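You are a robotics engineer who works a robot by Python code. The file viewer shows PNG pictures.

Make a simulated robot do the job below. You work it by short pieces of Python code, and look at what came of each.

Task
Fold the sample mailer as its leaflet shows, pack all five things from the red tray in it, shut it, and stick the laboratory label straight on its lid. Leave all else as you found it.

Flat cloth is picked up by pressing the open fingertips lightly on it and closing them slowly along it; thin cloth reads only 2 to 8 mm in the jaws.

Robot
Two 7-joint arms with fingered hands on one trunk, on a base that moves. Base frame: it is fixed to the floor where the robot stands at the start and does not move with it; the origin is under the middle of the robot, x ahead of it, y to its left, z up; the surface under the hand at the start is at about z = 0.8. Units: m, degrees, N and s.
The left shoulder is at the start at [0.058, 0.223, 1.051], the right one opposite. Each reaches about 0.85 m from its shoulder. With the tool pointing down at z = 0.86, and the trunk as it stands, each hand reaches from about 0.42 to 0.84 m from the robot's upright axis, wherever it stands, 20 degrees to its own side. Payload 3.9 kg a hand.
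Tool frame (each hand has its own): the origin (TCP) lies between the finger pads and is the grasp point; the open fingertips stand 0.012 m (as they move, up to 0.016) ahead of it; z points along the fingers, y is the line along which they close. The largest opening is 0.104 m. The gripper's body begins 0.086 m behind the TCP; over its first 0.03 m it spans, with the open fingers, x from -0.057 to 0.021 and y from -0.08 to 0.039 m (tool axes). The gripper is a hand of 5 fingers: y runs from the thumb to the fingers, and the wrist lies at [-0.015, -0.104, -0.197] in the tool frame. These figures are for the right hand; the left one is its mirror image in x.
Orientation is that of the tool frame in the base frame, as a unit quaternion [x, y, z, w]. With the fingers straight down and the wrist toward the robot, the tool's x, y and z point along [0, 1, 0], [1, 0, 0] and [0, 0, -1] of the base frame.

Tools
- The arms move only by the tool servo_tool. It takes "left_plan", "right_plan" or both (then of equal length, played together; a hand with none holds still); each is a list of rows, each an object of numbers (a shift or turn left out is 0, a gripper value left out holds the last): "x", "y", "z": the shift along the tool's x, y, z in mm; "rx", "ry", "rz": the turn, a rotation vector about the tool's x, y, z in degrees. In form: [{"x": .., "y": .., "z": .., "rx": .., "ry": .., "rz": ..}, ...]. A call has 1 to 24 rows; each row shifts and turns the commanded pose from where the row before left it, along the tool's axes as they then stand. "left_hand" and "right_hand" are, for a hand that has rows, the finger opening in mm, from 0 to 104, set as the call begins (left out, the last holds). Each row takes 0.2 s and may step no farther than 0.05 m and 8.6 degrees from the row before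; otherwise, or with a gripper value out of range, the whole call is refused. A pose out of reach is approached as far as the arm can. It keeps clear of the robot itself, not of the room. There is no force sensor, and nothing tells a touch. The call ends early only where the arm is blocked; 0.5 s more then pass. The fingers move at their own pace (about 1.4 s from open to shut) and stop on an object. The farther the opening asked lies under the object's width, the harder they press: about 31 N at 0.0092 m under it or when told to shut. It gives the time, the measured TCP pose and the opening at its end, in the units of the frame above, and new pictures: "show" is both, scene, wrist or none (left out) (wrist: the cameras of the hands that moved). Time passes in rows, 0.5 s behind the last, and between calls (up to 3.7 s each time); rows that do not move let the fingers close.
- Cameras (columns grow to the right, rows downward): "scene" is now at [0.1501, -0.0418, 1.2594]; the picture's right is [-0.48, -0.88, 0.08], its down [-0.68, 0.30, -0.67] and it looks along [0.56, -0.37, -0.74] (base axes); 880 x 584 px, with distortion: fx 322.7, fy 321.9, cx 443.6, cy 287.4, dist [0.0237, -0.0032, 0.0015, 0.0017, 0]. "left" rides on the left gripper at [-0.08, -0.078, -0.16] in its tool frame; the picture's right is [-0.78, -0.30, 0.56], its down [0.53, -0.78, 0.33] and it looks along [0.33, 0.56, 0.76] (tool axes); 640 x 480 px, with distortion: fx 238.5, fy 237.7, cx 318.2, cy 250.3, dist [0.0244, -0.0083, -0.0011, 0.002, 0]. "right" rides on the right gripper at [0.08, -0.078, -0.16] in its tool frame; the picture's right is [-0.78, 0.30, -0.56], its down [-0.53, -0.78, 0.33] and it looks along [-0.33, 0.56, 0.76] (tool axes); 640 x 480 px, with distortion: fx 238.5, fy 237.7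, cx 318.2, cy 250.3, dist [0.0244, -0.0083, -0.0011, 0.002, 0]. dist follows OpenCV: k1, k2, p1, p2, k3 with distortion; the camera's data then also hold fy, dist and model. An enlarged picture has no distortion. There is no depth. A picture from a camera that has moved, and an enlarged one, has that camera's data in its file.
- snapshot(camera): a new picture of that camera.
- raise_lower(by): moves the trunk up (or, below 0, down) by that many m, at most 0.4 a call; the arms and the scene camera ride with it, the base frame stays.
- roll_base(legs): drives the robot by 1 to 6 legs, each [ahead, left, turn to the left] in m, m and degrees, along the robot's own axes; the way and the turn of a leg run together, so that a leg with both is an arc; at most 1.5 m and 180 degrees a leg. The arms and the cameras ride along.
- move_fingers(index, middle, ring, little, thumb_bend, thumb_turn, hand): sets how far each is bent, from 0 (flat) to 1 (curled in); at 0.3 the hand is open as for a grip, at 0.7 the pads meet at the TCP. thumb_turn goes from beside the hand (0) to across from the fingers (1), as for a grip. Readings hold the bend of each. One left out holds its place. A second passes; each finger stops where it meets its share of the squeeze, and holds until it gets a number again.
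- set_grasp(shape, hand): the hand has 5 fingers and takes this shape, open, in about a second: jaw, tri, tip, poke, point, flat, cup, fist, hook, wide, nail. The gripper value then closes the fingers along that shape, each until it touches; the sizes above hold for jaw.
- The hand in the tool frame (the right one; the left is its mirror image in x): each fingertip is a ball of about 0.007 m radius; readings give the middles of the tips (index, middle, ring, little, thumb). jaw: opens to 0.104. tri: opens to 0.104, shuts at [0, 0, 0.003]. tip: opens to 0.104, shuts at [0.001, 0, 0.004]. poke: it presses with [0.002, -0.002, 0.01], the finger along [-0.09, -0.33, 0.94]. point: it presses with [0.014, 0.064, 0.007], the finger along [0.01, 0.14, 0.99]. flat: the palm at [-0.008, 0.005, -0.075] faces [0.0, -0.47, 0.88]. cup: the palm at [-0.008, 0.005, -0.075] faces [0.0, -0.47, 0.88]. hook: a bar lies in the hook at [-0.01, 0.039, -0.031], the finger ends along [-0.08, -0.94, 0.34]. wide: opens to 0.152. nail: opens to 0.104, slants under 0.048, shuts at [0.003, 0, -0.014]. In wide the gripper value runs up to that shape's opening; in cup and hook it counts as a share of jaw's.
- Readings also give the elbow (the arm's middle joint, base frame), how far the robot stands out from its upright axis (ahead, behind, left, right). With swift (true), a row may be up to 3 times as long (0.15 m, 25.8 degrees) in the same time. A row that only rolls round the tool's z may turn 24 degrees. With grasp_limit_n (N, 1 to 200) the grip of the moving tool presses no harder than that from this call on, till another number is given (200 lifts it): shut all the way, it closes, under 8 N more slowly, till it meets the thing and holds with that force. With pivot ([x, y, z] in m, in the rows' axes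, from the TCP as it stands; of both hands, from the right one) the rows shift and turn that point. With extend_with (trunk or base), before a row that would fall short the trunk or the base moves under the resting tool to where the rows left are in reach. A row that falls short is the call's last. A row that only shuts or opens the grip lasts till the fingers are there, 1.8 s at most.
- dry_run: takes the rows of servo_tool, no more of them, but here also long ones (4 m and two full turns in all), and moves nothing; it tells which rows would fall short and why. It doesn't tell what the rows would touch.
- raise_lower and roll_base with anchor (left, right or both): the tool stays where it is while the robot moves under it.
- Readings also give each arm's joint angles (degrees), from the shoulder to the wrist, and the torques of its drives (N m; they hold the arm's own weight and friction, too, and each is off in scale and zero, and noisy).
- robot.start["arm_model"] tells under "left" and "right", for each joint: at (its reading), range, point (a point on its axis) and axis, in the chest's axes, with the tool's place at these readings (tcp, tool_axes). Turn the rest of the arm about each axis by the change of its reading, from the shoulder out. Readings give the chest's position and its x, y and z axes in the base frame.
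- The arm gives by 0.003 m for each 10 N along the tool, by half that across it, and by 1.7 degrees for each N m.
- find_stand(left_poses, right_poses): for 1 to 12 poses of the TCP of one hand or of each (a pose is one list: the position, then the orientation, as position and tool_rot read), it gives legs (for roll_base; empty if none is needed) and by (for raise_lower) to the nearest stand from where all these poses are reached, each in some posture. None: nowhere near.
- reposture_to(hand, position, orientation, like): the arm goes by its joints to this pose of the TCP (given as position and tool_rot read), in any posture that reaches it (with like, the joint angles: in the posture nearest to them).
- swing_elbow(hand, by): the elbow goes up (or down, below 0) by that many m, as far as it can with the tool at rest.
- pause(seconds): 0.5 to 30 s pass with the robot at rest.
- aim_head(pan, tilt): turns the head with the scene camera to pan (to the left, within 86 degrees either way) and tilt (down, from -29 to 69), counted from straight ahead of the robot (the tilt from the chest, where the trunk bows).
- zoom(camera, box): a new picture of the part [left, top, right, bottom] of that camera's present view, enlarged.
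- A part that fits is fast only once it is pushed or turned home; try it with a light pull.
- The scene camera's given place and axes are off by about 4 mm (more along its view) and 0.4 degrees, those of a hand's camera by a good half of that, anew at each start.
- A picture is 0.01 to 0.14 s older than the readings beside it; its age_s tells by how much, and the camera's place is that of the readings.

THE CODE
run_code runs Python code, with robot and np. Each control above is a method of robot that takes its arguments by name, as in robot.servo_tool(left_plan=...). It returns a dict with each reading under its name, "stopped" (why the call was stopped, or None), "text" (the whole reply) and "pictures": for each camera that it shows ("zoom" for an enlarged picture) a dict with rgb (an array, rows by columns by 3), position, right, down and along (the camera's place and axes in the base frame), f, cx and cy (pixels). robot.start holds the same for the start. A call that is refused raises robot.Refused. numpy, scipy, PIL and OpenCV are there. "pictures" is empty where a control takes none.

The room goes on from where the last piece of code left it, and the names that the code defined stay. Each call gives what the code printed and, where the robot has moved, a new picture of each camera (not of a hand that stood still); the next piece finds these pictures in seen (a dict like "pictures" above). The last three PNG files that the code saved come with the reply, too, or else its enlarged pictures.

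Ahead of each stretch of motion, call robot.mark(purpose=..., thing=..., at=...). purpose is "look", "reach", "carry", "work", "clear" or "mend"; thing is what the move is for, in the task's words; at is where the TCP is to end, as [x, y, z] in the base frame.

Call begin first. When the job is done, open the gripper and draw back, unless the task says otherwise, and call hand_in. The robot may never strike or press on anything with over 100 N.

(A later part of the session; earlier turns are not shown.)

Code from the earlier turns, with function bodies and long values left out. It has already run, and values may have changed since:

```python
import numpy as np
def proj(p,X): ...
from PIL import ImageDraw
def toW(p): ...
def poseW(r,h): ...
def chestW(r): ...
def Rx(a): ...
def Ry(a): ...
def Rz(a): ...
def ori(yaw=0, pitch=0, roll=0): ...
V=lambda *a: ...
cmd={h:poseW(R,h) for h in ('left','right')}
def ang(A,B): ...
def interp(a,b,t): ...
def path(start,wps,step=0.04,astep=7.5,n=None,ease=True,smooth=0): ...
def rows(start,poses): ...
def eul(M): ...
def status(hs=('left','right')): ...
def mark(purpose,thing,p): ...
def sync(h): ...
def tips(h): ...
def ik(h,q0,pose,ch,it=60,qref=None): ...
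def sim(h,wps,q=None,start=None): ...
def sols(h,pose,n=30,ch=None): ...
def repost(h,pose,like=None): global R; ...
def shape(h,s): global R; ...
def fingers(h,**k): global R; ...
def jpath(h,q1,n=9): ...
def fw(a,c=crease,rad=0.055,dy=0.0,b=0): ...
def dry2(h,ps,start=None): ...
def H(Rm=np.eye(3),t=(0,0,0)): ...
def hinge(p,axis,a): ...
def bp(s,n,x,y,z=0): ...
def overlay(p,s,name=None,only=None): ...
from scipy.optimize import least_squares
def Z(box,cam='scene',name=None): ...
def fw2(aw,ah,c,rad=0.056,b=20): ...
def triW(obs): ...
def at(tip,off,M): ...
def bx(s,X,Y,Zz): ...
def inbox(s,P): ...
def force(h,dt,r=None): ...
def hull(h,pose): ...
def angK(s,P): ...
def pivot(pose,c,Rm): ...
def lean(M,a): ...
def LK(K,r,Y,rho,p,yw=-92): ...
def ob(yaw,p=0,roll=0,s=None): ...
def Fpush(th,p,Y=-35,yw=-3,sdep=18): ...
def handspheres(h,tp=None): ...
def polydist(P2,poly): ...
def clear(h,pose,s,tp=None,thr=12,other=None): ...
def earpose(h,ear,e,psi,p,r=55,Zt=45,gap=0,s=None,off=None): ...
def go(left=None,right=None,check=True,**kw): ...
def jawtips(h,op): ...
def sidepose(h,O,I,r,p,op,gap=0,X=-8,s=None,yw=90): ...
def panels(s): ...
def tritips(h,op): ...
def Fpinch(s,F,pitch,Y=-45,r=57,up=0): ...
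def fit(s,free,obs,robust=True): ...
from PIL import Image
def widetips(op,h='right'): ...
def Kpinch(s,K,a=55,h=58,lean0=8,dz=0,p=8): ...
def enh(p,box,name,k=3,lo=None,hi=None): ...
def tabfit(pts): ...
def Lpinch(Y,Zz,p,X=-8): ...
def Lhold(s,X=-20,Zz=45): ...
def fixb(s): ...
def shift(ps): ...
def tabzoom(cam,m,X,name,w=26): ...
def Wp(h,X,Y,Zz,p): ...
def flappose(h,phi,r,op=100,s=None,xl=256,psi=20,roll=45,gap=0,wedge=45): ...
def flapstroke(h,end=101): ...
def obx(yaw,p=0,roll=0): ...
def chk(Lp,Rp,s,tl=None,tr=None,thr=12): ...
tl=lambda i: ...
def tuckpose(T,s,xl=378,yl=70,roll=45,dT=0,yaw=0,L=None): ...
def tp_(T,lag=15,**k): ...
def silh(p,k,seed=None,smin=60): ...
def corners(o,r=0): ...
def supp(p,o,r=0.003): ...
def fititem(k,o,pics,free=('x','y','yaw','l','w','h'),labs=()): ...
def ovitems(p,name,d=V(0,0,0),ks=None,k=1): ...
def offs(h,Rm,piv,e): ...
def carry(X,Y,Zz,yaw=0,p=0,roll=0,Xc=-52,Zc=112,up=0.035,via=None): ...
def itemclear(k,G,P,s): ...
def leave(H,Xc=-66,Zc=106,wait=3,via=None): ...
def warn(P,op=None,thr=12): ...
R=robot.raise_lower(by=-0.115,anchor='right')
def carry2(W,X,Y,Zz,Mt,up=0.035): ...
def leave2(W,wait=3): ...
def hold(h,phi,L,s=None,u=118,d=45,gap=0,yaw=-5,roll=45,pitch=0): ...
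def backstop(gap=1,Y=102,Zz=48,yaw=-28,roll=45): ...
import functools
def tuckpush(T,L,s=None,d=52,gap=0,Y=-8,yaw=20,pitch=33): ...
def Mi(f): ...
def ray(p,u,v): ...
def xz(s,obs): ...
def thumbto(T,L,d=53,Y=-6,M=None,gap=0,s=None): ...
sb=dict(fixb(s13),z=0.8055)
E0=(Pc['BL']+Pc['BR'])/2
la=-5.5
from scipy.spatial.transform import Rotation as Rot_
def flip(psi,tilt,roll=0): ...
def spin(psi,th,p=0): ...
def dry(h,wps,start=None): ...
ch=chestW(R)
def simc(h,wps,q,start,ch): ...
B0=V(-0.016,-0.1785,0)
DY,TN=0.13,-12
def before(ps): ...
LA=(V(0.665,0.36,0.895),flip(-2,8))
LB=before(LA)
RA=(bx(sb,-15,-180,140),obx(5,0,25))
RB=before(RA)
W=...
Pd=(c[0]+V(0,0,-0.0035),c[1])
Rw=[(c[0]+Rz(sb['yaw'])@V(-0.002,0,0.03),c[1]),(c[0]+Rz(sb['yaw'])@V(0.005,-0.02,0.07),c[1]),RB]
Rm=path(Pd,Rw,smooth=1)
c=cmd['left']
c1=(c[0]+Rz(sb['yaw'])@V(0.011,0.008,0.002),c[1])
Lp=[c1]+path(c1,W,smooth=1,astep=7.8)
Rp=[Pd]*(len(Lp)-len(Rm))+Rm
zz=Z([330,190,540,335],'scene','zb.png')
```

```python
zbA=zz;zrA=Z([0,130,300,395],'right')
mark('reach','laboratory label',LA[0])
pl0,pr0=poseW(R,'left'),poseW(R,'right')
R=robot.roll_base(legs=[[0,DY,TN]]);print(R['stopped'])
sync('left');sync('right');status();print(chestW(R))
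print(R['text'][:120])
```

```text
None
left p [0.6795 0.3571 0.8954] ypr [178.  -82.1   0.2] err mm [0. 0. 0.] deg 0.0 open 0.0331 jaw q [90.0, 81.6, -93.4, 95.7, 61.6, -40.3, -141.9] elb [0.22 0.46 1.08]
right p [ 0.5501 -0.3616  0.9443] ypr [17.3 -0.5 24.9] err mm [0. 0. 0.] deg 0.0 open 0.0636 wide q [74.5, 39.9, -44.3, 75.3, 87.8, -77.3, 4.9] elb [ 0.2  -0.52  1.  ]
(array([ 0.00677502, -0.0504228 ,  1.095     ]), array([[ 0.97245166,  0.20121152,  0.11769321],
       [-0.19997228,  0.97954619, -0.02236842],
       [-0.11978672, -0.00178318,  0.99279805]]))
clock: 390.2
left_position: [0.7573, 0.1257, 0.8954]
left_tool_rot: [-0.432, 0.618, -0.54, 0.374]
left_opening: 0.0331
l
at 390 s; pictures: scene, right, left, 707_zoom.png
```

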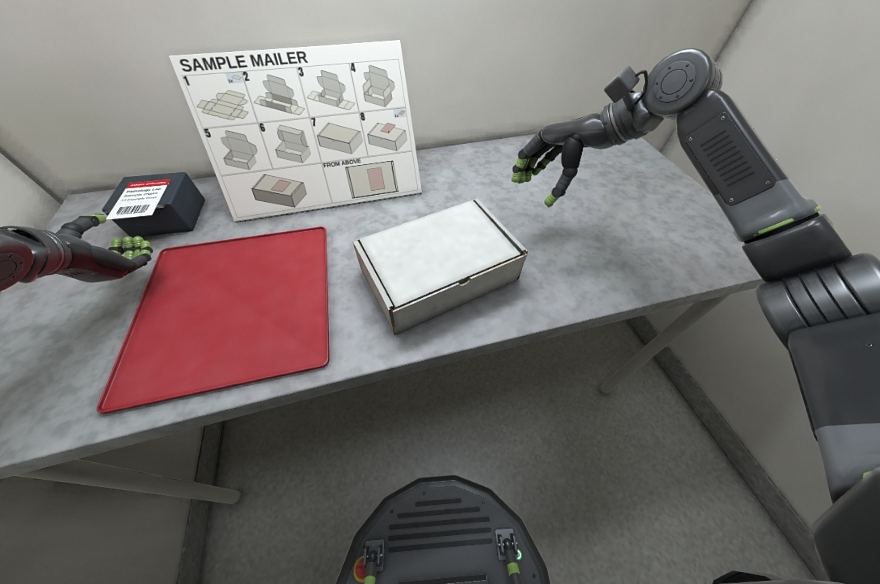

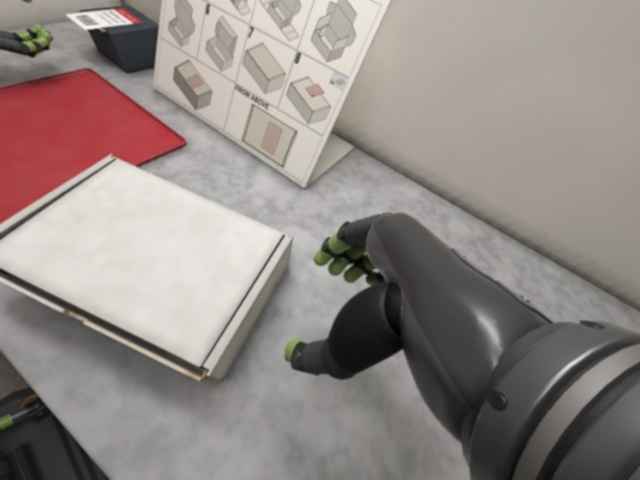

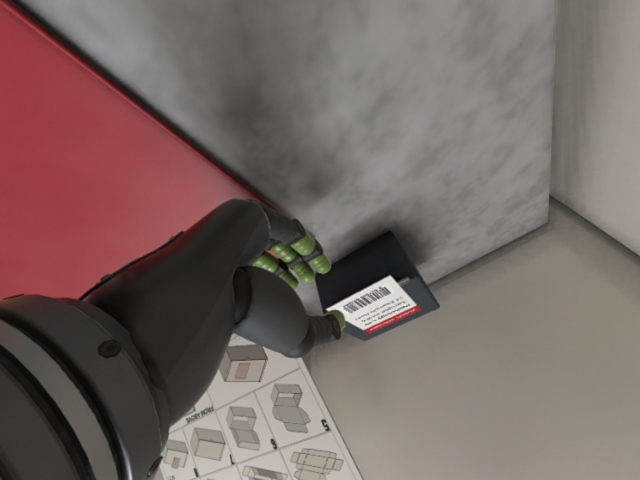

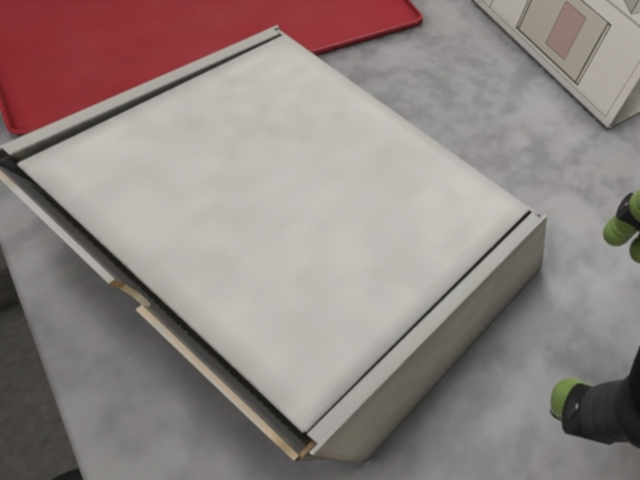

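```python
z1=Z([310,235,450,355],'left','z1.png');z2=Z([85,160,215,250],'scene','z2.png');z3=Z([50,0,170,80],'right','z3.png')
```

```text
at 390 s; pictures: z1.png, z2.png, z3.png
```

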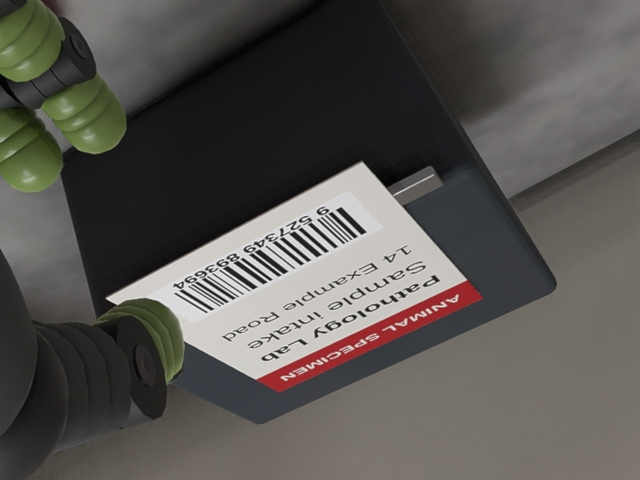

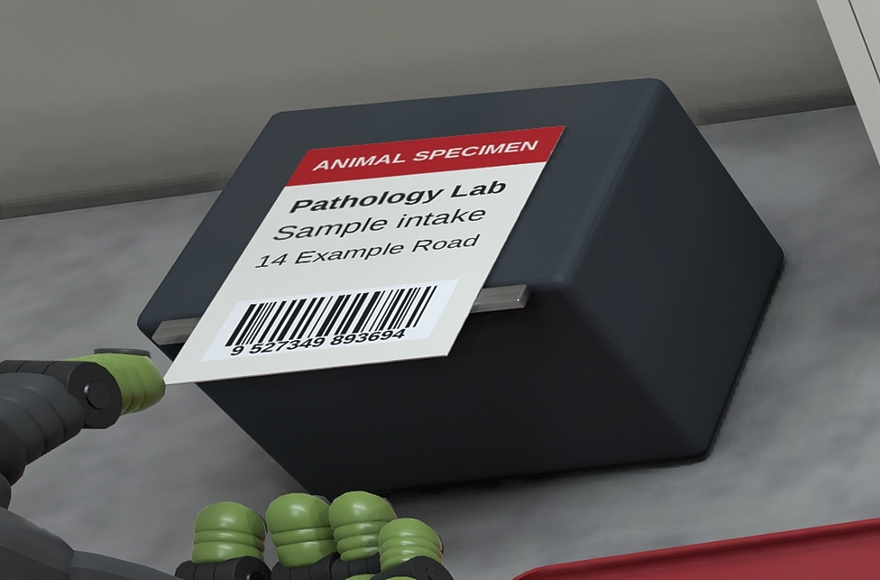

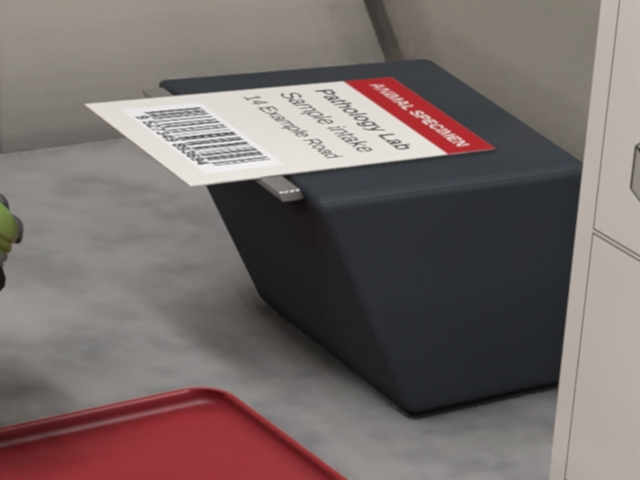

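```python
C={'BL':[(z1,363,162),(z2,164,384),(z3,86,104)],'BR':[(z1,106,299),(z2,446,355),(z3,191,185)],'TL':[(z1,483,298),(z2,309,149),(z3,393,78)],'TR':[(z1,279,392),(z2,565,126),(z3,495,150)],'barF':[(z2,520,298),(z3,277,193)],'barB':[(z2,528,285),(z3,302,190)]}
Pd_={}
for k,o in C.items():
    Pd_[k],e=triW(o);print(k,Pd_[k],e, triW(o[:2])[0] if len(o)>2 else '',triW(o[1:])[0] if len(o)>2 else '',triW(o[::2])[0] if len(o)>2 else '')
def ovtips(p,h,name=None):
    im=Image.fromarray(p['rgb']).convert('RGB');d=ImageDraw.Draw(im);q=toW(p)
    for t_ in tips(h):
        u=proj(q,t_)[0];r=0.007*p['f']/((t_-q['position'])@q['along']);d.ellipse([u[0]-r,u[1]-r,u[0]+r,u[1]+r],outline=(255,0,0))
    if name: im.save(name)
    return im
z2b=Z([70,195,190,280],'scene');z3b=Z([0,0,90,70],'right')
ovtips(z1,'left','z1.png');ovtips(z2b,'left','z2.png');ovtips(z3b,'left','z3.png')
```

```text
BL [0.7504 0.3966 0.872 ] [2.  3.9 2.1] [0.7543 0.397  0.8706] [0.7479 0.392  0.875 ] [0.7487 0.3977 0.8709]
BR [0.7421 0.3188 0.8731] [1.9 3.5 1.7] [0.7435 0.3187 0.8731] [0.7412 0.317  0.8749] [0.7409 0.3193 0.8717]
TL [0.8652 0.3874 0.8726] [1.1 3.7 2.8] [0.8698 0.3878 0.8719] [0.8624 0.3838 0.8748] [0.8636 0.3882 0.8714]
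TR [0.8567 0.3098 0.8732] [1.1 3.8 2.8] [0.86   0.3096 0.8731] [0.8543 0.3071 0.8752] [0.8552 0.3107 0.8718]
barF [0.7625 0.3012 0.8753] [3.1 3.1]   
barB [0.7716 0.302  0.8741] [2.5 2.5]
at 390 s; pictures: z1.png, z2.png, z3.png
```

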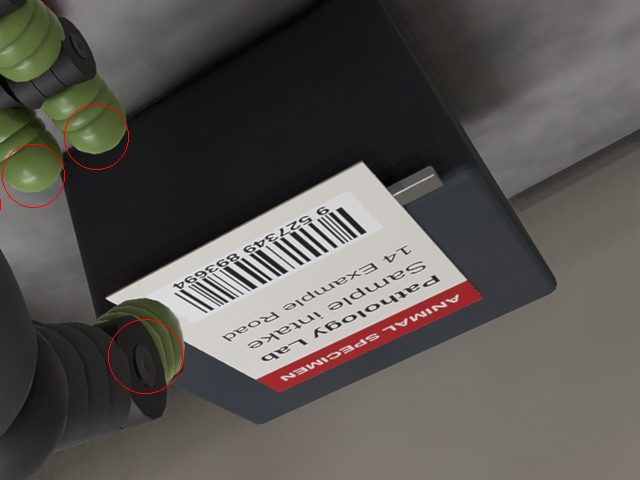

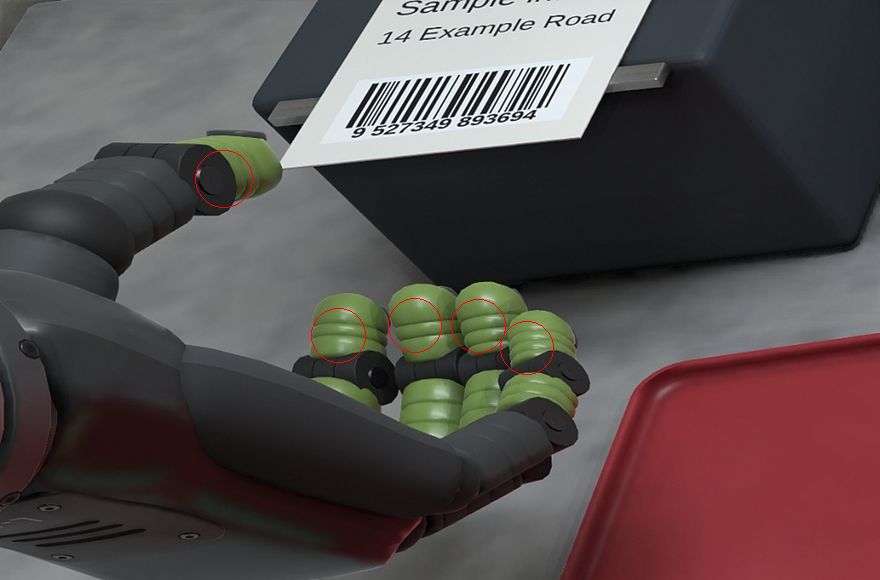

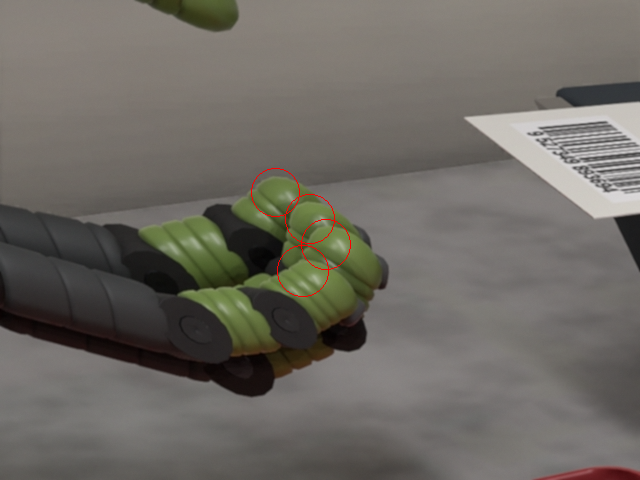

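```python
print(proj(toW(z3b),tips('left')[4]),z1['f'],z2['f'],z2b['f'],z3['f'],z3b['f'])
off={id(z1):V(0,12),id(z2):V(-10,13)*z2['f']/z2b['f']*0.95,id(z3):V(0,-9)*z3['f']/z3b['f']}
for k,o in C.items():
    o2=[(p,u+off[id(p)][0],v+off[id(p)][1]) for p,u,v in o]
    Pd_[k],e=triW(o2);print(k,Pd_[k],e)
d=Pd_['TL']-Pd_['BL']+Pd_['TR']-Pd_['BR'];e=Pd_['TL']-Pd_['TR']+Pd_['BL']-Pd_['BR']
print(np.linalg.norm(d)/2,np.linalg.norm(e)/2,np.degrees(np.arctan2(d[1],d[0])),np.degrees(np.arctan2(e[1],e[0]))-90)
E0=(Pd_['BL']+Pd_['BR'])/2;la=-6.0;print(E0,(Pd_['barF']-E0)@Rz(la),(Pd_['barB']-E0)@Rz(la))
```

```text
[[171.58166077 -32.38479671]] 953.3 2095.9 2222.2 1266.6 1562.5
BL [0.7493 0.3965 0.8736] [0.3 0.5 0.3]
BR [0.7409 0.3192 0.8747] [0.8 1.5 1.2]
TL [0.8632 0.387  0.8746] [1.3 1.3 1.4]
TR [0.8547 0.3099 0.8752] [1.4 1.4 1.6]
barF [0.7649 0.3067 0.8731] [0.7 0.7]
barB [0.7741 0.3076 0.8719] [0. 0.]
0.11423985731783808 0.0776657260314999 -4.7199076424527515 -6.246498055603368
[0.7451  0.35785 0.87415] [ 0.02503816 -0.04880013 -0.00105   ] [ 0.03409369 -0.0469434  -0.00225   ]
at 390 s; pictures: none, as the robot has not moved
```

```python
la=-5.6
GL=(E0+Rz(la)@V(0.0105,0.001,0.001),flip(-4,8))
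W=[(GL[0]-Rz(la)@V(0.04,0,0),GL[1]),GL]
Lp=path(cmd['left'],W,n=7,smooth=1)
sim('left',[GL])
mark('reach','laboratory label',GL[0])
go(left=Lp,show='both')
z1=Z([270,230,430,390],'left','z1.png');z2=Z([85,160,215,250],'scene','z2.png');z3=Z([30,0,150,80],'right','z3.png')
ovtips(z1,'left','z1.png');ovtips(z2,'left','z2.png');ovtips(z3,'left','z3.png')
```

```text
[0.756 0.358 0.875] [176. -82.   0.] q [  89   68  -94   74   74  -35 -157] err 0 0 elb [0.29 0.42 1.07] wr [0.57 0.36 1.01]
left p [0.7544 0.3568 0.877 ] ypr [176.4 -82.2  -0.2] err mm [-1.2 -1.   1.9] deg 0.5 open 0.0331 jaw q [87.9, 68.7, -92.6, 74.7, 72.4, -35.6, -155.9] elb [0.28 0.43 1.07]
at 392 s; pictures: scene, left, z1.png, z2.png, z3.png
```

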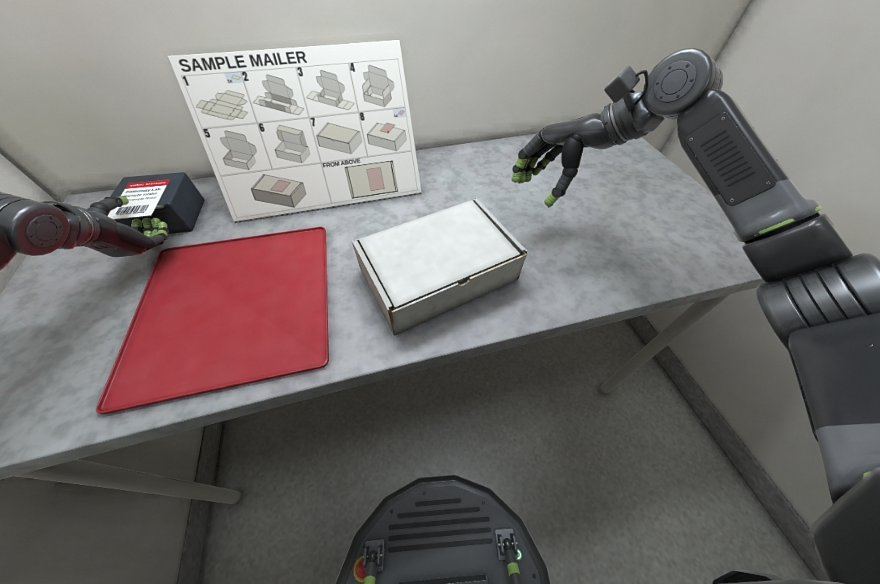

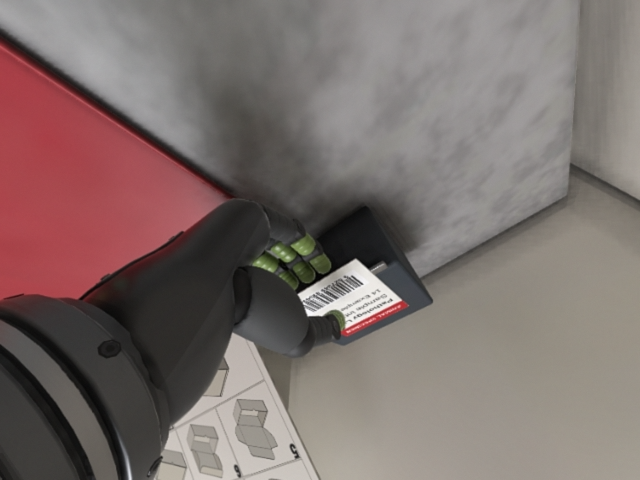

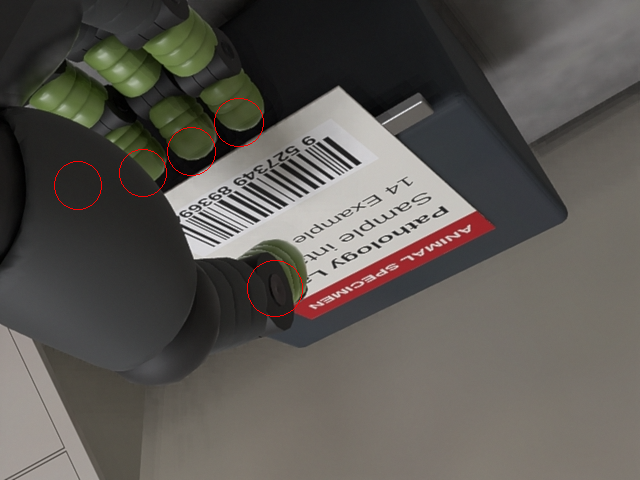

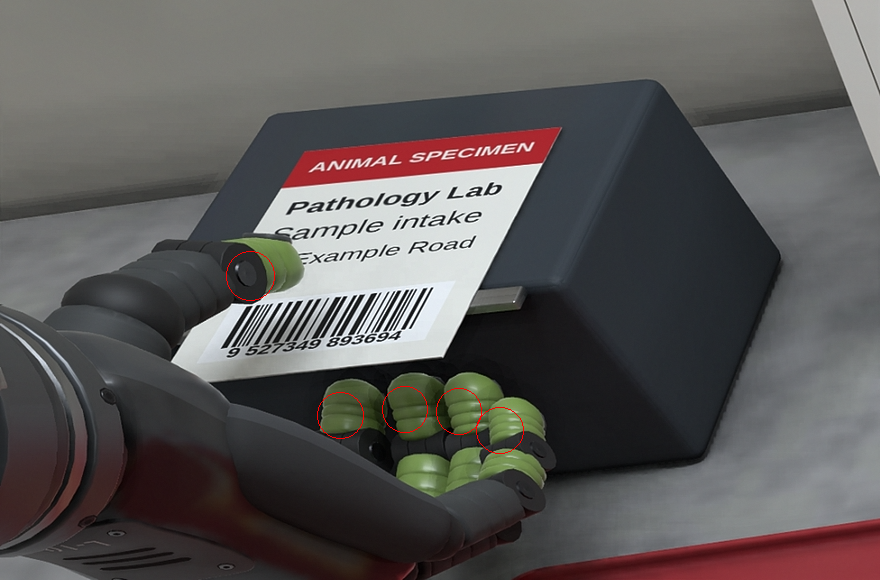

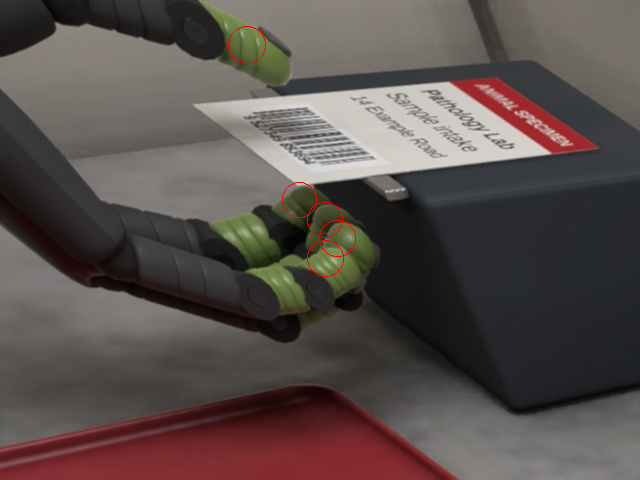

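```python
G2=(GL[0]+V(0.0005,0,-0.0015),GL[1])
go(left=[G2]*7,lh=0,grasp_limit_n=12,show='both')
z1=Z([270,230,430,390],'left','z1.png');z2=Z([85,160,215,250],'scene','z2.png');z3=Z([30,0,150,80],'right','z3.png')
print(R['left_fingertips'])
```

```text
left p [0.7559 0.355  0.8745] ypr [176.4 -82.1  -0.3] err mm [-0.3 -2.8  0.9] deg 0.5 open 0.0 jaw q [87.8, 68.5, -92.6, 74.4, 72.2, -35.5, -155.8] elb [0.28 0.42 1.07]
[[-0.0061, 0.0026, 0.004], [0.0103, 0.0037, 0.004], [0.0259, 0.004, -0.0001], [0.0424, 0.0023, -0.0123], [-0.0008, -0.0065, 0.0024]]
at 395 s; pictures: scene, left, z1.png, z2.png, z3.png
```

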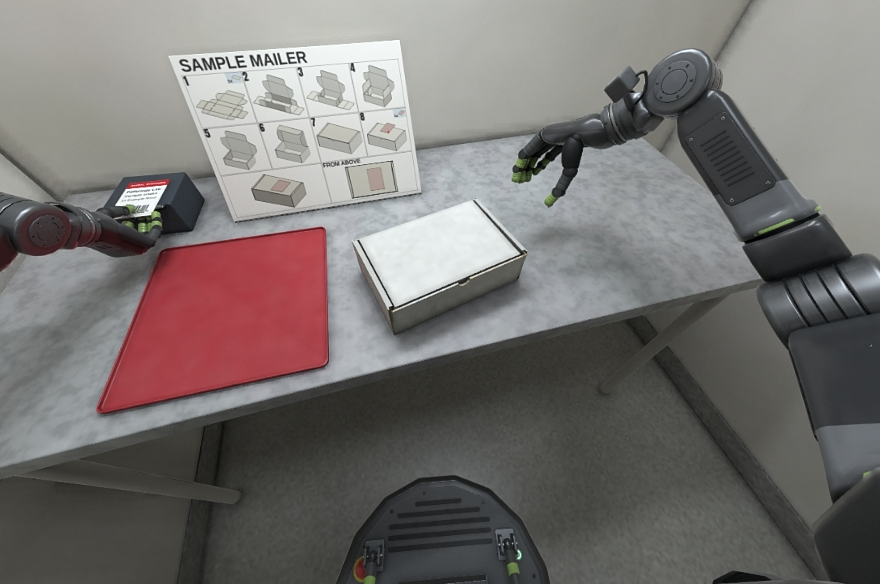

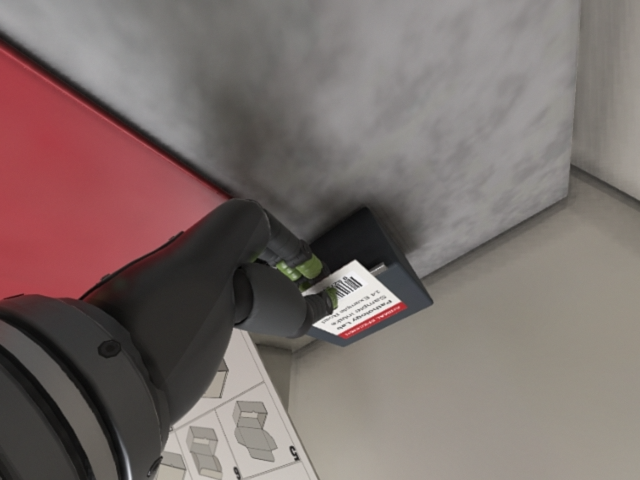

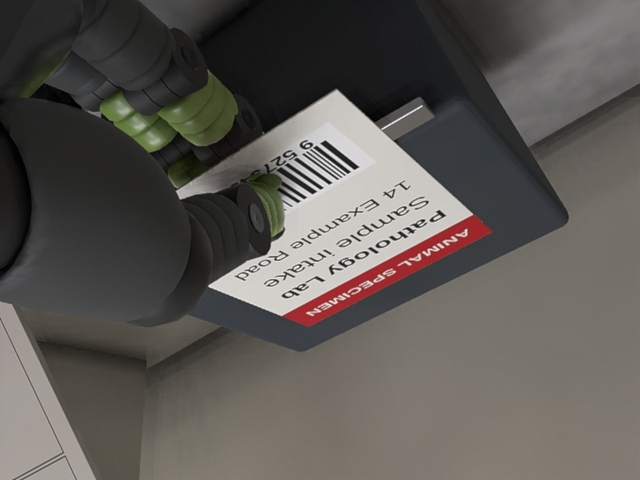

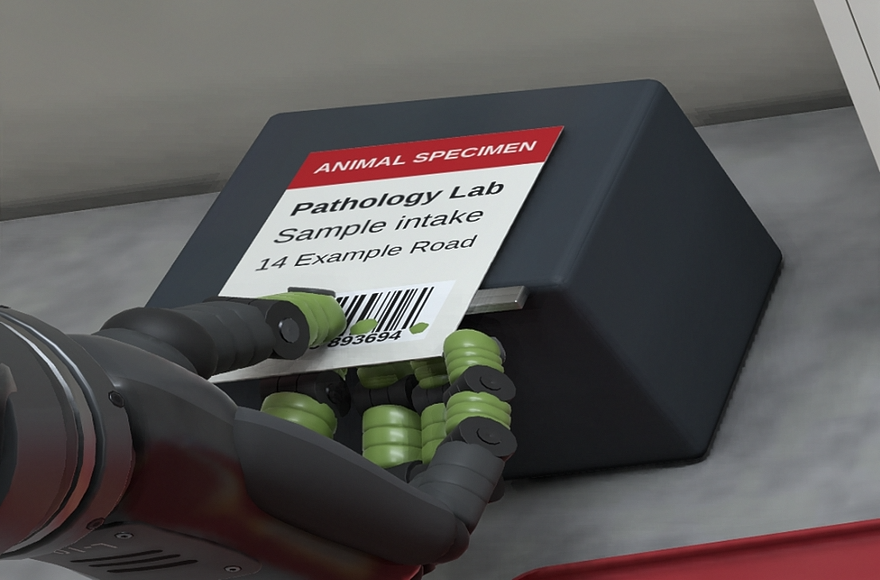

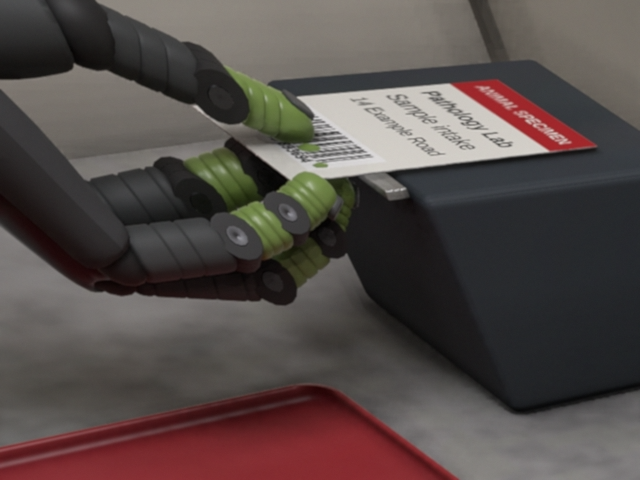

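```python
c=cmd['left'];u=Rz(la)@V(-1,0,0)
Lp=[(c[0]+u*a/1000+V(0,0,b/1000),c[1]) for a,b in ((2,2),(6,5),(12,10),(21,17),(32,26),(42,35),(48,41))]
mark('carry','laboratory label',bx(sb,-40,-20,125))
go(left=Lp,show='both')
z1=Z([270,200,470,400],'left','z1.png');z2=Z([60,150,215,260],'scene','z2.png');z3=Z([0,0,150,90],'right','z3.png')
print(R['left_fingertips'])
```

```text
left p [0.7074 0.3604 0.9153] ypr [175.9 -82.   -0.2] err mm [-1.  -2.1  0.6] deg 0.2 open 0.0 jaw q [90.8, 78.0, -90.2, 88.0, 70.0, -41.8, -153.1] elb [0.24 0.45 1.08]
[[-0.0059, 0.0035, 0.0043], [0.0108, 0.0035, 0.0044], [0.0285, 0.0036, -0.001], [0.0426, 0.0013, -0.0119], [0.0001, -0.0075, 0.0026]]
at 396 s; pictures: scene, left, z1.png, z2.png, z3.png
```

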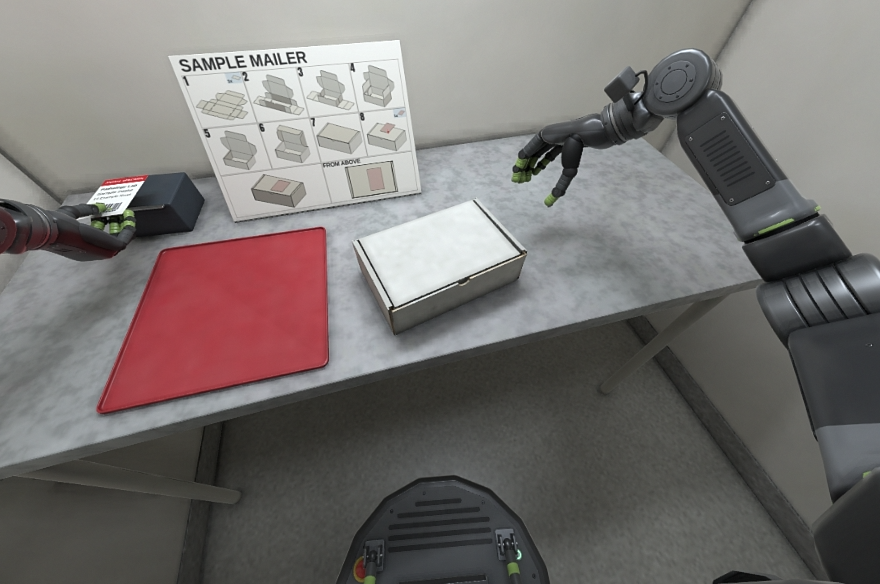

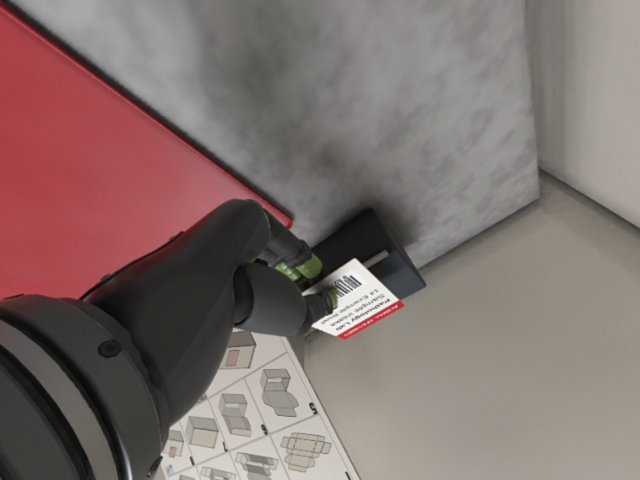

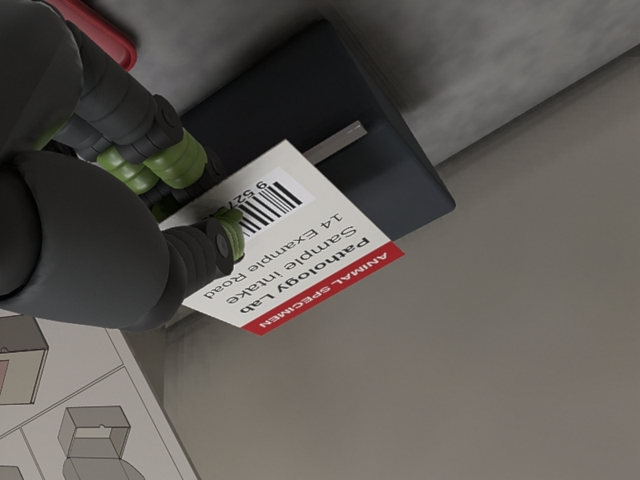

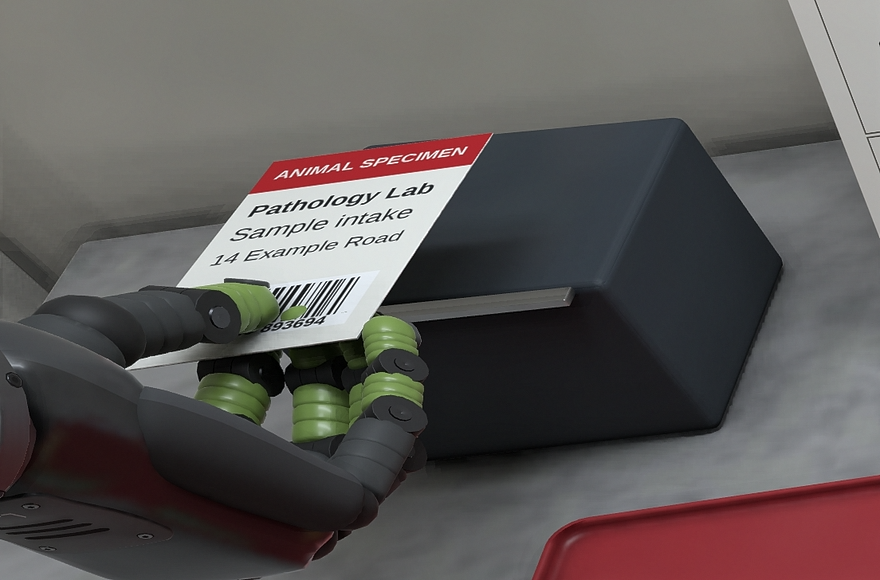

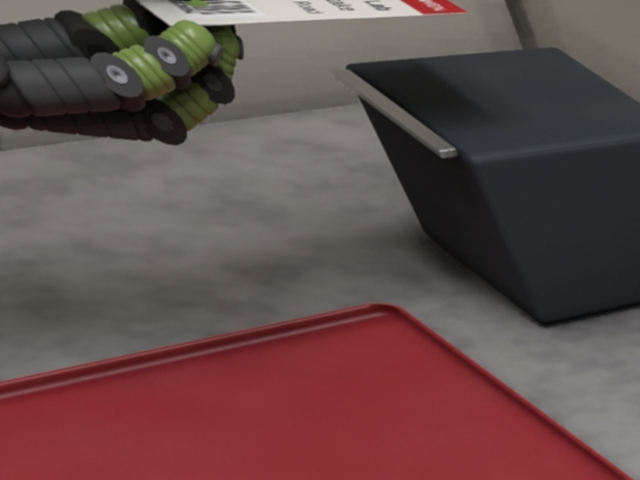

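```python
LL,LW=0.1145,0.0775
LC={'BL':V(-LL/2,LW/2,0),'BR':V(-LL/2,-LW/2,0),'TL':V(LL/2,LW/2,0),'TR':V(LL/2,-LW/2,0)}
def fitlabel(obs,p0,M0_):
    def f(v):
        M=Rot_.from_rotvec(v[3:]).as_matrix()@M0_;p=p0+v[:3]
        return np.concatenate([(proj(toW(pc),p+M@LC[k])[0]-V(u,w))/pc['f']*np.linalg.norm(p-toW(pc)['position'])*1000 for pc,k,u,w in obs])
    r=least_squares(f,np.zeros(6),x_scale=[.001]*3+[.01]*3)
    M=Rot_.from_rotvec(r.x[3:]).as_matrix()@M0_;p=p0+r.x[:3]
    print('label',p.round(4),'yaw/tilt/roll',Rot_.from_matrix(M).as_euler('ZYX',degrees=True).round(1),'res',r.fun.round(1));return p,M
o1=V(0,12)*z1['f']/953;o2=V(-10,13)*z2['f']/2222
obs=[(z1,'BL',285+o1[0],140+o1[1]),(z1,'TL',405+o1[0],254+o1[1]),(z1,'TR',258+o1[0],335+o1[1])]+[(z2,k,u+o2[0],v+o2[1]) for k,u,v in (('TL',272,162),('TR',493,134),('BR',358,339),('BL',128,370))]
pT,MT=poseW(R,'left')
lp,lM=fitlabel(obs,pT+V(0.047,-0.004,0),Rz(la))
rel=(MT.T@(lp-pT),MT.T@lM);print(rel[0].round(4),rel[1].round(3))
zz=Z([335,180,545,345],'scene','zb.png');zr=Z([0,135,320,400],'right','zr.png')
```

```text
label [0.754  0.3559 0.9153] yaw/tilt/roll [-6.4 -0.7 -4.7] res [ 0.1 -0.1 -0.3 -0.6  2.   0.7  2.3 -0.1  1.  -2.9  2.9 -0.4 -4.9  3.4]
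[ 0.0012 -0.0065  0.0463] [[ 0.04  -0.996 -0.085]
 [-0.151  0.078 -0.985]
 [ 0.988  0.052 -0.147]]
at 396 s; pictures: zb.png, zr.png
```

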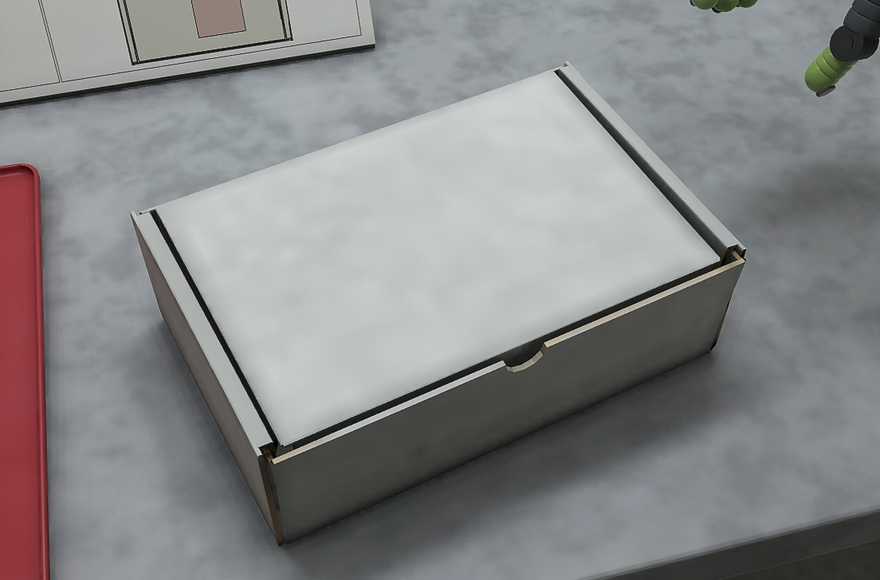

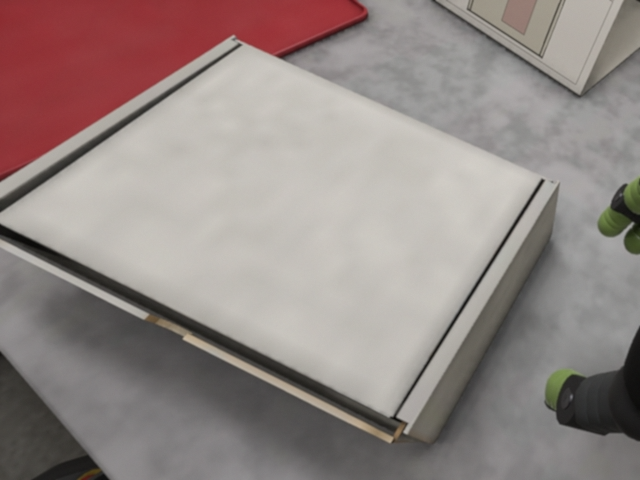

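```python
obsL=[(zz,'L',163,117.5,157,211),(zz,'L',163,-117.5,556,69),(zz,'L',322.5,-117.5,720,261),(zz,'L',322.5,117.5,282,446)]
obsR=[(zr,'L',163,117.5,241,44),(zr,'L',163,-117.5,541,180),(zr,'L',322.5,-117.5,394,417),(zr,'L',322.5,117.5,0,221)]
b0=dict(sb,L=90,K=90,F=88,T=88)
sa=fit(b0,['x','y','z','yaw'],obsL,robust=False);sr_=fit(b0,['x','y','z','yaw'],obsR,robust=False);s14=fit(b0,['x','y','z','yaw','L'],obsL+obsR,robust=False)
sb=dict(s14,z=0.8055,L=90)
def labelpose(h,tilt=24,dX=0,dY=0,dyaw=0,droll=0,zl=None):
    zl=ZL if zl is None else zl
    M=Rz(sb['yaw']+dyaw)@Ry(tilt)@Rx(droll);far=bx(sb,LL*500+dX,-20+dY,0);far[2]=zl+h/1000
    p=far-M@V(LL/2,0,0);Mt=M@rel[1].T
    return (p-Mt@rel[0],Mt)
ZL=0.8055+0.0805+0.001
H_=labelpose(16);print(inbox(sb,H_[0]),clear('left',labelpose(0),sb,thr=25))
c=cmd['left']
W=[(V(0.62,0.29,0.955),interp(c,H_,0.15)[1]),(V(0.51,0.08,0.985),interp(c,H_,0.55)[1]),(H_[0]+V(0,0.06,0.028),interp(c,H_,0.95)[1]),H_]
Lp=path(c,W,step=0.036,smooth=2);print(len(Lp));q=sim('left',Lp[3::4]+[H_,labelpose(0)])
def tack(gap,X=41,Y=-20,yaw=10,roll=42):
    M=obx(yaw,0,roll);p=bx(sb,X,Y,0);p[2]=ZL+0.007+gap/1000
    return at(p,V(0.006,0.007,0.004),M)
Rwait=tack(45,X=55,Y=-75)
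print(clear('right',tack(0),sb,jawtips('right',1),other=labelpose(0)),'|',clear('right',Rwait,sb,jawtips('right',1),other=H_));sim('right',[Rwait,tack(0)])
```

```text
{'x': 0.5107, 'y': -0.1854, 'z': 0.8051, 'yaw': 12.6, 'pit': 0, 'F': 88, 'K': 90, 'L': 90, 'Ol': 89.1, 'Or': 90, 'rol': 0, 'eKl': 90, 'fl': 89, 'eFr': 90, 'eKr': 90, 'eFl': 90, 'Il': 180, 'dl': 0, 'Ir': 180, 'fr': 89, 'T': 88} res [[-1, 1], [-1, 6], [4, -3], [-2, -2]]
{'x': 0.5114, 'y': -0.1815, 'z': 0.7962, 'yaw': 12.9, 'pit': 0, 'F': 88, 'K': 90, 'L': 90, 'Ol': 89.1, 'Or': 90, 'rol': 0, 'eKl': 90, 'fl': 89, 'eFr': 90, 'eKr': 90, 'eFl': 90, 'Il': 180, 'dl': 0, 'Ir': 180, 'fr': 89, 'T': 88} res [[6, 6], [0, 0], [1, -3], [-5, -1]]
{'x': 0.5118, 'y': -0.1855, 'z': 0.8055, 'yaw': 12.6, 'pit': 0, 'F': 88, 'K': 90, 'L': 92.3, 'Ol': 89.1, 'Or': 90, 'rol': 0, 'eKl': 90, 'fl': 89, 'eFr': 90, 'eKr': 90, 'eFl': 90, 'Il': 180, 'dl': 0, 'Ir': 180, 'fr': 89, 'T': 88} res [[-1, -2], [-2, 4], [0, 3], [0, 3], [4, -2], [6, -4], [4, 2], [-4, -2]]
[[-37.6 -20.7 139.8]] 
20
[0.622 0.284 0.953] [178.8 -78.   -0.4] q [  96   83  -87  114   61  -62 -131] err 0 0 elb [0.22 0.46 1.09] wr [0.45 0.27 1.1 ]
[0.555 0.165 0.973] [-177.3  -72.3   -1.2] q [ 100   68  -85  128   62  -87 -106] err 0 0 elb [0.29 0.42 1.1 ] wr [0.4  0.14 1.13]
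[0.505 0.038 0.983] [-173.3  -66.5   -2.5] q [ 109   41  -90  125   74 -100  -81] err 0 0 elb [0.38 0.3  1.14] wr [ 0.37 -0.    1.16]
[ 0.487 -0.1    0.976] [-169.5  -60.8   -4.2] q [116  13 -97 103  86 -95 -71] err 0 0 elb [0.4  0.15 1.19] wr [ 0.37 -0.15  1.16]
[ 0.48  -0.214  0.946] [-167.3  -57.4   -5.4] q [ 112   -8 -100   76   90  -94  -74] err 0 0 elb [0.38 0.03 1.17] wr [ 0.38 -0.27  1.14]
[ 0.48  -0.214  0.946] [-167.3  -57.4   -5.4] q [ 112   -8 -100   76   90  -93  -74] err 0 0 elb [0.38 0.03 1.17] wr [ 0.38 -0.27  1.14]
[ 0.48  -0.214  0.93 ] [-167.3  -57.4   -5.4] q [ 111   -9 -101   77   89  -92  -73] err 0 0 elb [0.38 0.03 1.16] wr [ 0.38 -0.27  1.12]
K:ring 11, L:ring -8, OTHER cam-flange 37 | 
[ 0.578 -0.256  0.938] [22.6 -0.  42. ] q [ 74  26 -43  64  96 -76   5] err 0 0 elb [ 0.25 -0.47  0.98] wr [ 0.54 -0.43  1.07]
[ 0.552 -0.205  0.893] [22.6 -0.  42. ] q [ 66  27 -46  76  92 -68  11] err 0 0 elb [ 0.23 -0.46  0.95] wr [ 0.51 -0.38  1.03]
at 396 s; pictures: none, as the robot has not moved
```

```python
shut=np.array([[6,7,4],[-11,7,4],[-27,8,0],[-42,10,-12],[0,-8,3]])/1000
def tack(gap,X=42,Y=-28,yaw=10,roll=38,pitch=0):
    M=obx(yaw,pitch,roll);T_=shut@M.T;lo=T_[:,2].min();k=T_[:,2]<lo+0.002
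    p=bx(sb,X,Y,0);p[2]=ZL+0.007+gap/1000;o=T_[k].mean(0);o[2]=lo
    return (p-o,M)
def mind(a,b):
    n,P,r=handspheres('right',shut);X=(a[0]+P@a[1].T)*1000;n2,P2,r2=handspheres('left');X2=(b[0]+P2@b[1].T)*1000
    D=np.linalg.norm(X[:,None]-X2,axis=2)-r[:,None]-r2;i,j=np.unravel_index(D.argmin(),D.shape);return n[i],n2[j],round(D[i,j])
for yaw,roll,p in ((0,38,0),(10,38,0),(20,38,0),(30,38,0),(10,45,0),(20,45,0),(10,40,-8),(20,40,-8)):
    ps=tack(0,yaw=yaw,roll=roll,pitch=p);q,ep,ea,pt=ik('right',[66,27,-46,76,92,-68,11],ps,chestW(R),it=40)
    print(yaw,roll,p,mind(ps,labelpose(0)),clear('right',ps,sb,shut,thr=8),np.round(q),inbox(sb,ps[0]+shut@ps[1].T).round().tolist())
```

```text
0 38 0 ('wrist', 'flange', 11) L:ring 0 [ 67.  30. -51.  90.  78. -62.  34.] [[40.0, 10.0, 105.0], [40.0, -3.0, 95.0], [41.0, -18.0, 88.0], [43.0, -38.0, 88.0], [25.0, 5.0, 102.0]]
10 38 0 ('cam', 'flange', 23) L:ring 0 [ 68.  27. -49.  83.  87. -67.  19.] [[33.0, 9.0, 105.0], [36.0, -4.0, 95.0], [39.0, -19.0, 88.0], [45.0, -37.0, 88.0], [20.0, 1.0, 102.0]]
20 38 0 ('th', 'th', 30) L:ring 0 [ 70.  24. -48.  75.  94. -74.   6.] [[27.0, 7.0, 105.0], [32.0, -6.0, 95.0], [38.0, -19.0, 88.0], [46.0, -37.0, 88.0], [15.0, -3.0, 102.0]]
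30 38 0 ('th', 'th', 29) L:ring 0 [ 73.  21. -48.  66.  99. -82.  -6.] [[21.0, 4.0, 105.0], [28.0, -8.0, 95.0], [36.0, -20.0, 88.0], [48.0, -36.0, 88.0], [11.0, -8.0, 102.0]]
10 45 0 ('cam', 'flange', 26) L:lit 0 [ 66.  27. -46.  82.  91. -67.  19.] [[31.0, 16.0, 111.0], [33.0, 4.0, 99.0], [37.0, -10.0, 90.0], [42.0, -28.0, 88.0], [17.0, 9.0, 107.0]]
20 45 0 ('th', 'th', 27) L:lit 0 [ 68.  24. -46.  73.  98. -75.   6.] [[24.0, 14.0, 111.0], [28.0, 2.0, 99.0], [34.0, -11.0, 90.0], [42.0, -28.0, 88.0], [11.0, 4.0, 107.0]]
10 40 -8 ('th', 'th', 35) L:lit 0 [ 72.  24. -49.  74.  92. -76.  15.] [[32.0, 8.0, 107.0], [34.0, -5.0, 96.0], [39.0, -19.0, 89.0], [45.0, -37.0, 88.0], [19.0, -1.0, 106.0]]
20 40 -8 ('th', 'th', 33) L:lit 0 [ 75.  20. -50.  65.  97. -82.   2.] [[26.0, 6.0, 107.0], [31.0, -6.0, 96.0], [37.0, -20.0, 89.0], [47.0, -36.0, 88.0], [14.0, -5.0, 106.0]]
at 396 s; pictures: none, as the robot has not moved
```

```python
tack=functools.partial(tack,yaw=13,roll=39,pitch=-9)
Rwait=tack(28,X=50,Y=-85)
print(mind(Rwait,H_),clear('right',Rwait,sb,shut,thr=15))
Rm=path(cmd['right'],[Rwait],n=8);Rp=[cmd['right']]*(len(Lp)-len(Rm))+Rm
print([(i,x) for i,x in enumerate([clear('right',ps,sb,thr=10) for ps in Rm]) if x]);warn(Lp)
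mark('carry','laboratory label',labelpose(0)[0])
go(left=Lp,right=Rp,rh=0,show='both')
```

```text
('th', 'ring', 52) 
[]
[]
left p [ 0.4788 -0.2166  0.9446] ypr [-167.2  -57.7   -5.5] err mm [-0.8 -2.7 -1.2] deg 0.3 open 0.0 jaw q [105.2, -7.8, -92.1, 76.6, 80.8, -100.2, -74.0] elb [0.39 0.03 1.14]
right p [ 0.5562 -0.2356  0.9407] ypr [26.  -8.5 39.1] err mm [-1.3 -0.5  0.3] deg 0.4 open 0.0 wide q [77.4, 22.0, -45.9, 60.3, 94.8, -84.9, 3.1] elb [ 0.27 -0.45  1.01]
at 402 s; pictures: scene, right, left
```

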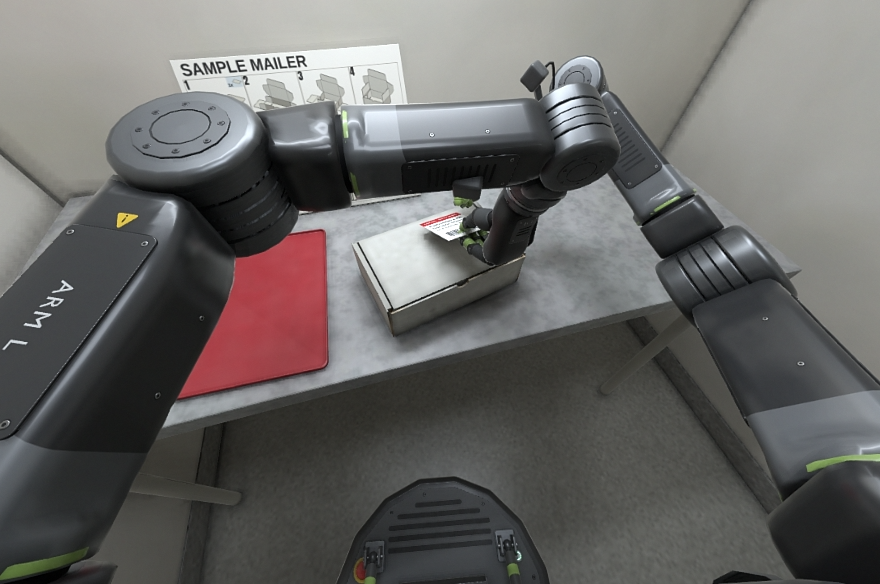

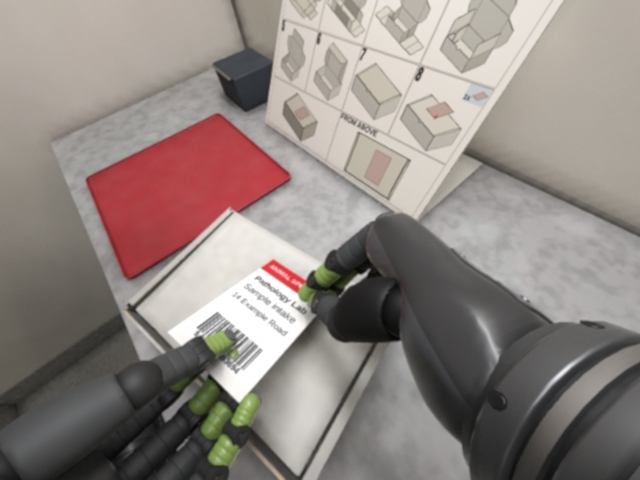

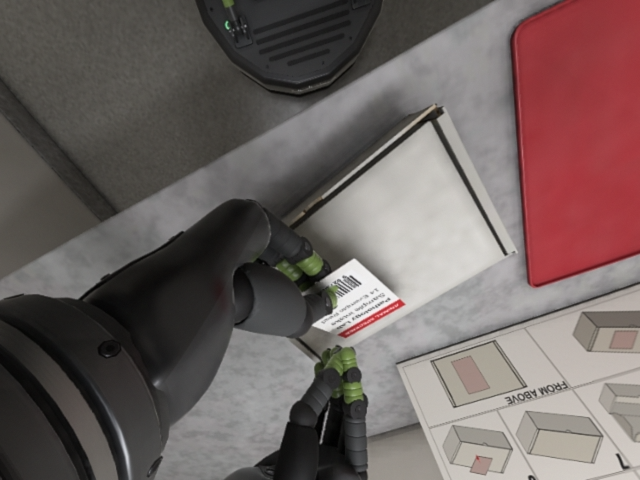

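```python
pL=seen['left'];pRr=seen['right']
zs_=Z([345,195,535,340],'scene','zs.png');zl_=Z([270,90,540,385],'left','zl.png');zr_=Z([110,195,400,480],'right','zr.png')
```

```text
at 402 s; pictures: zs.png, zl.png, zr.png
```

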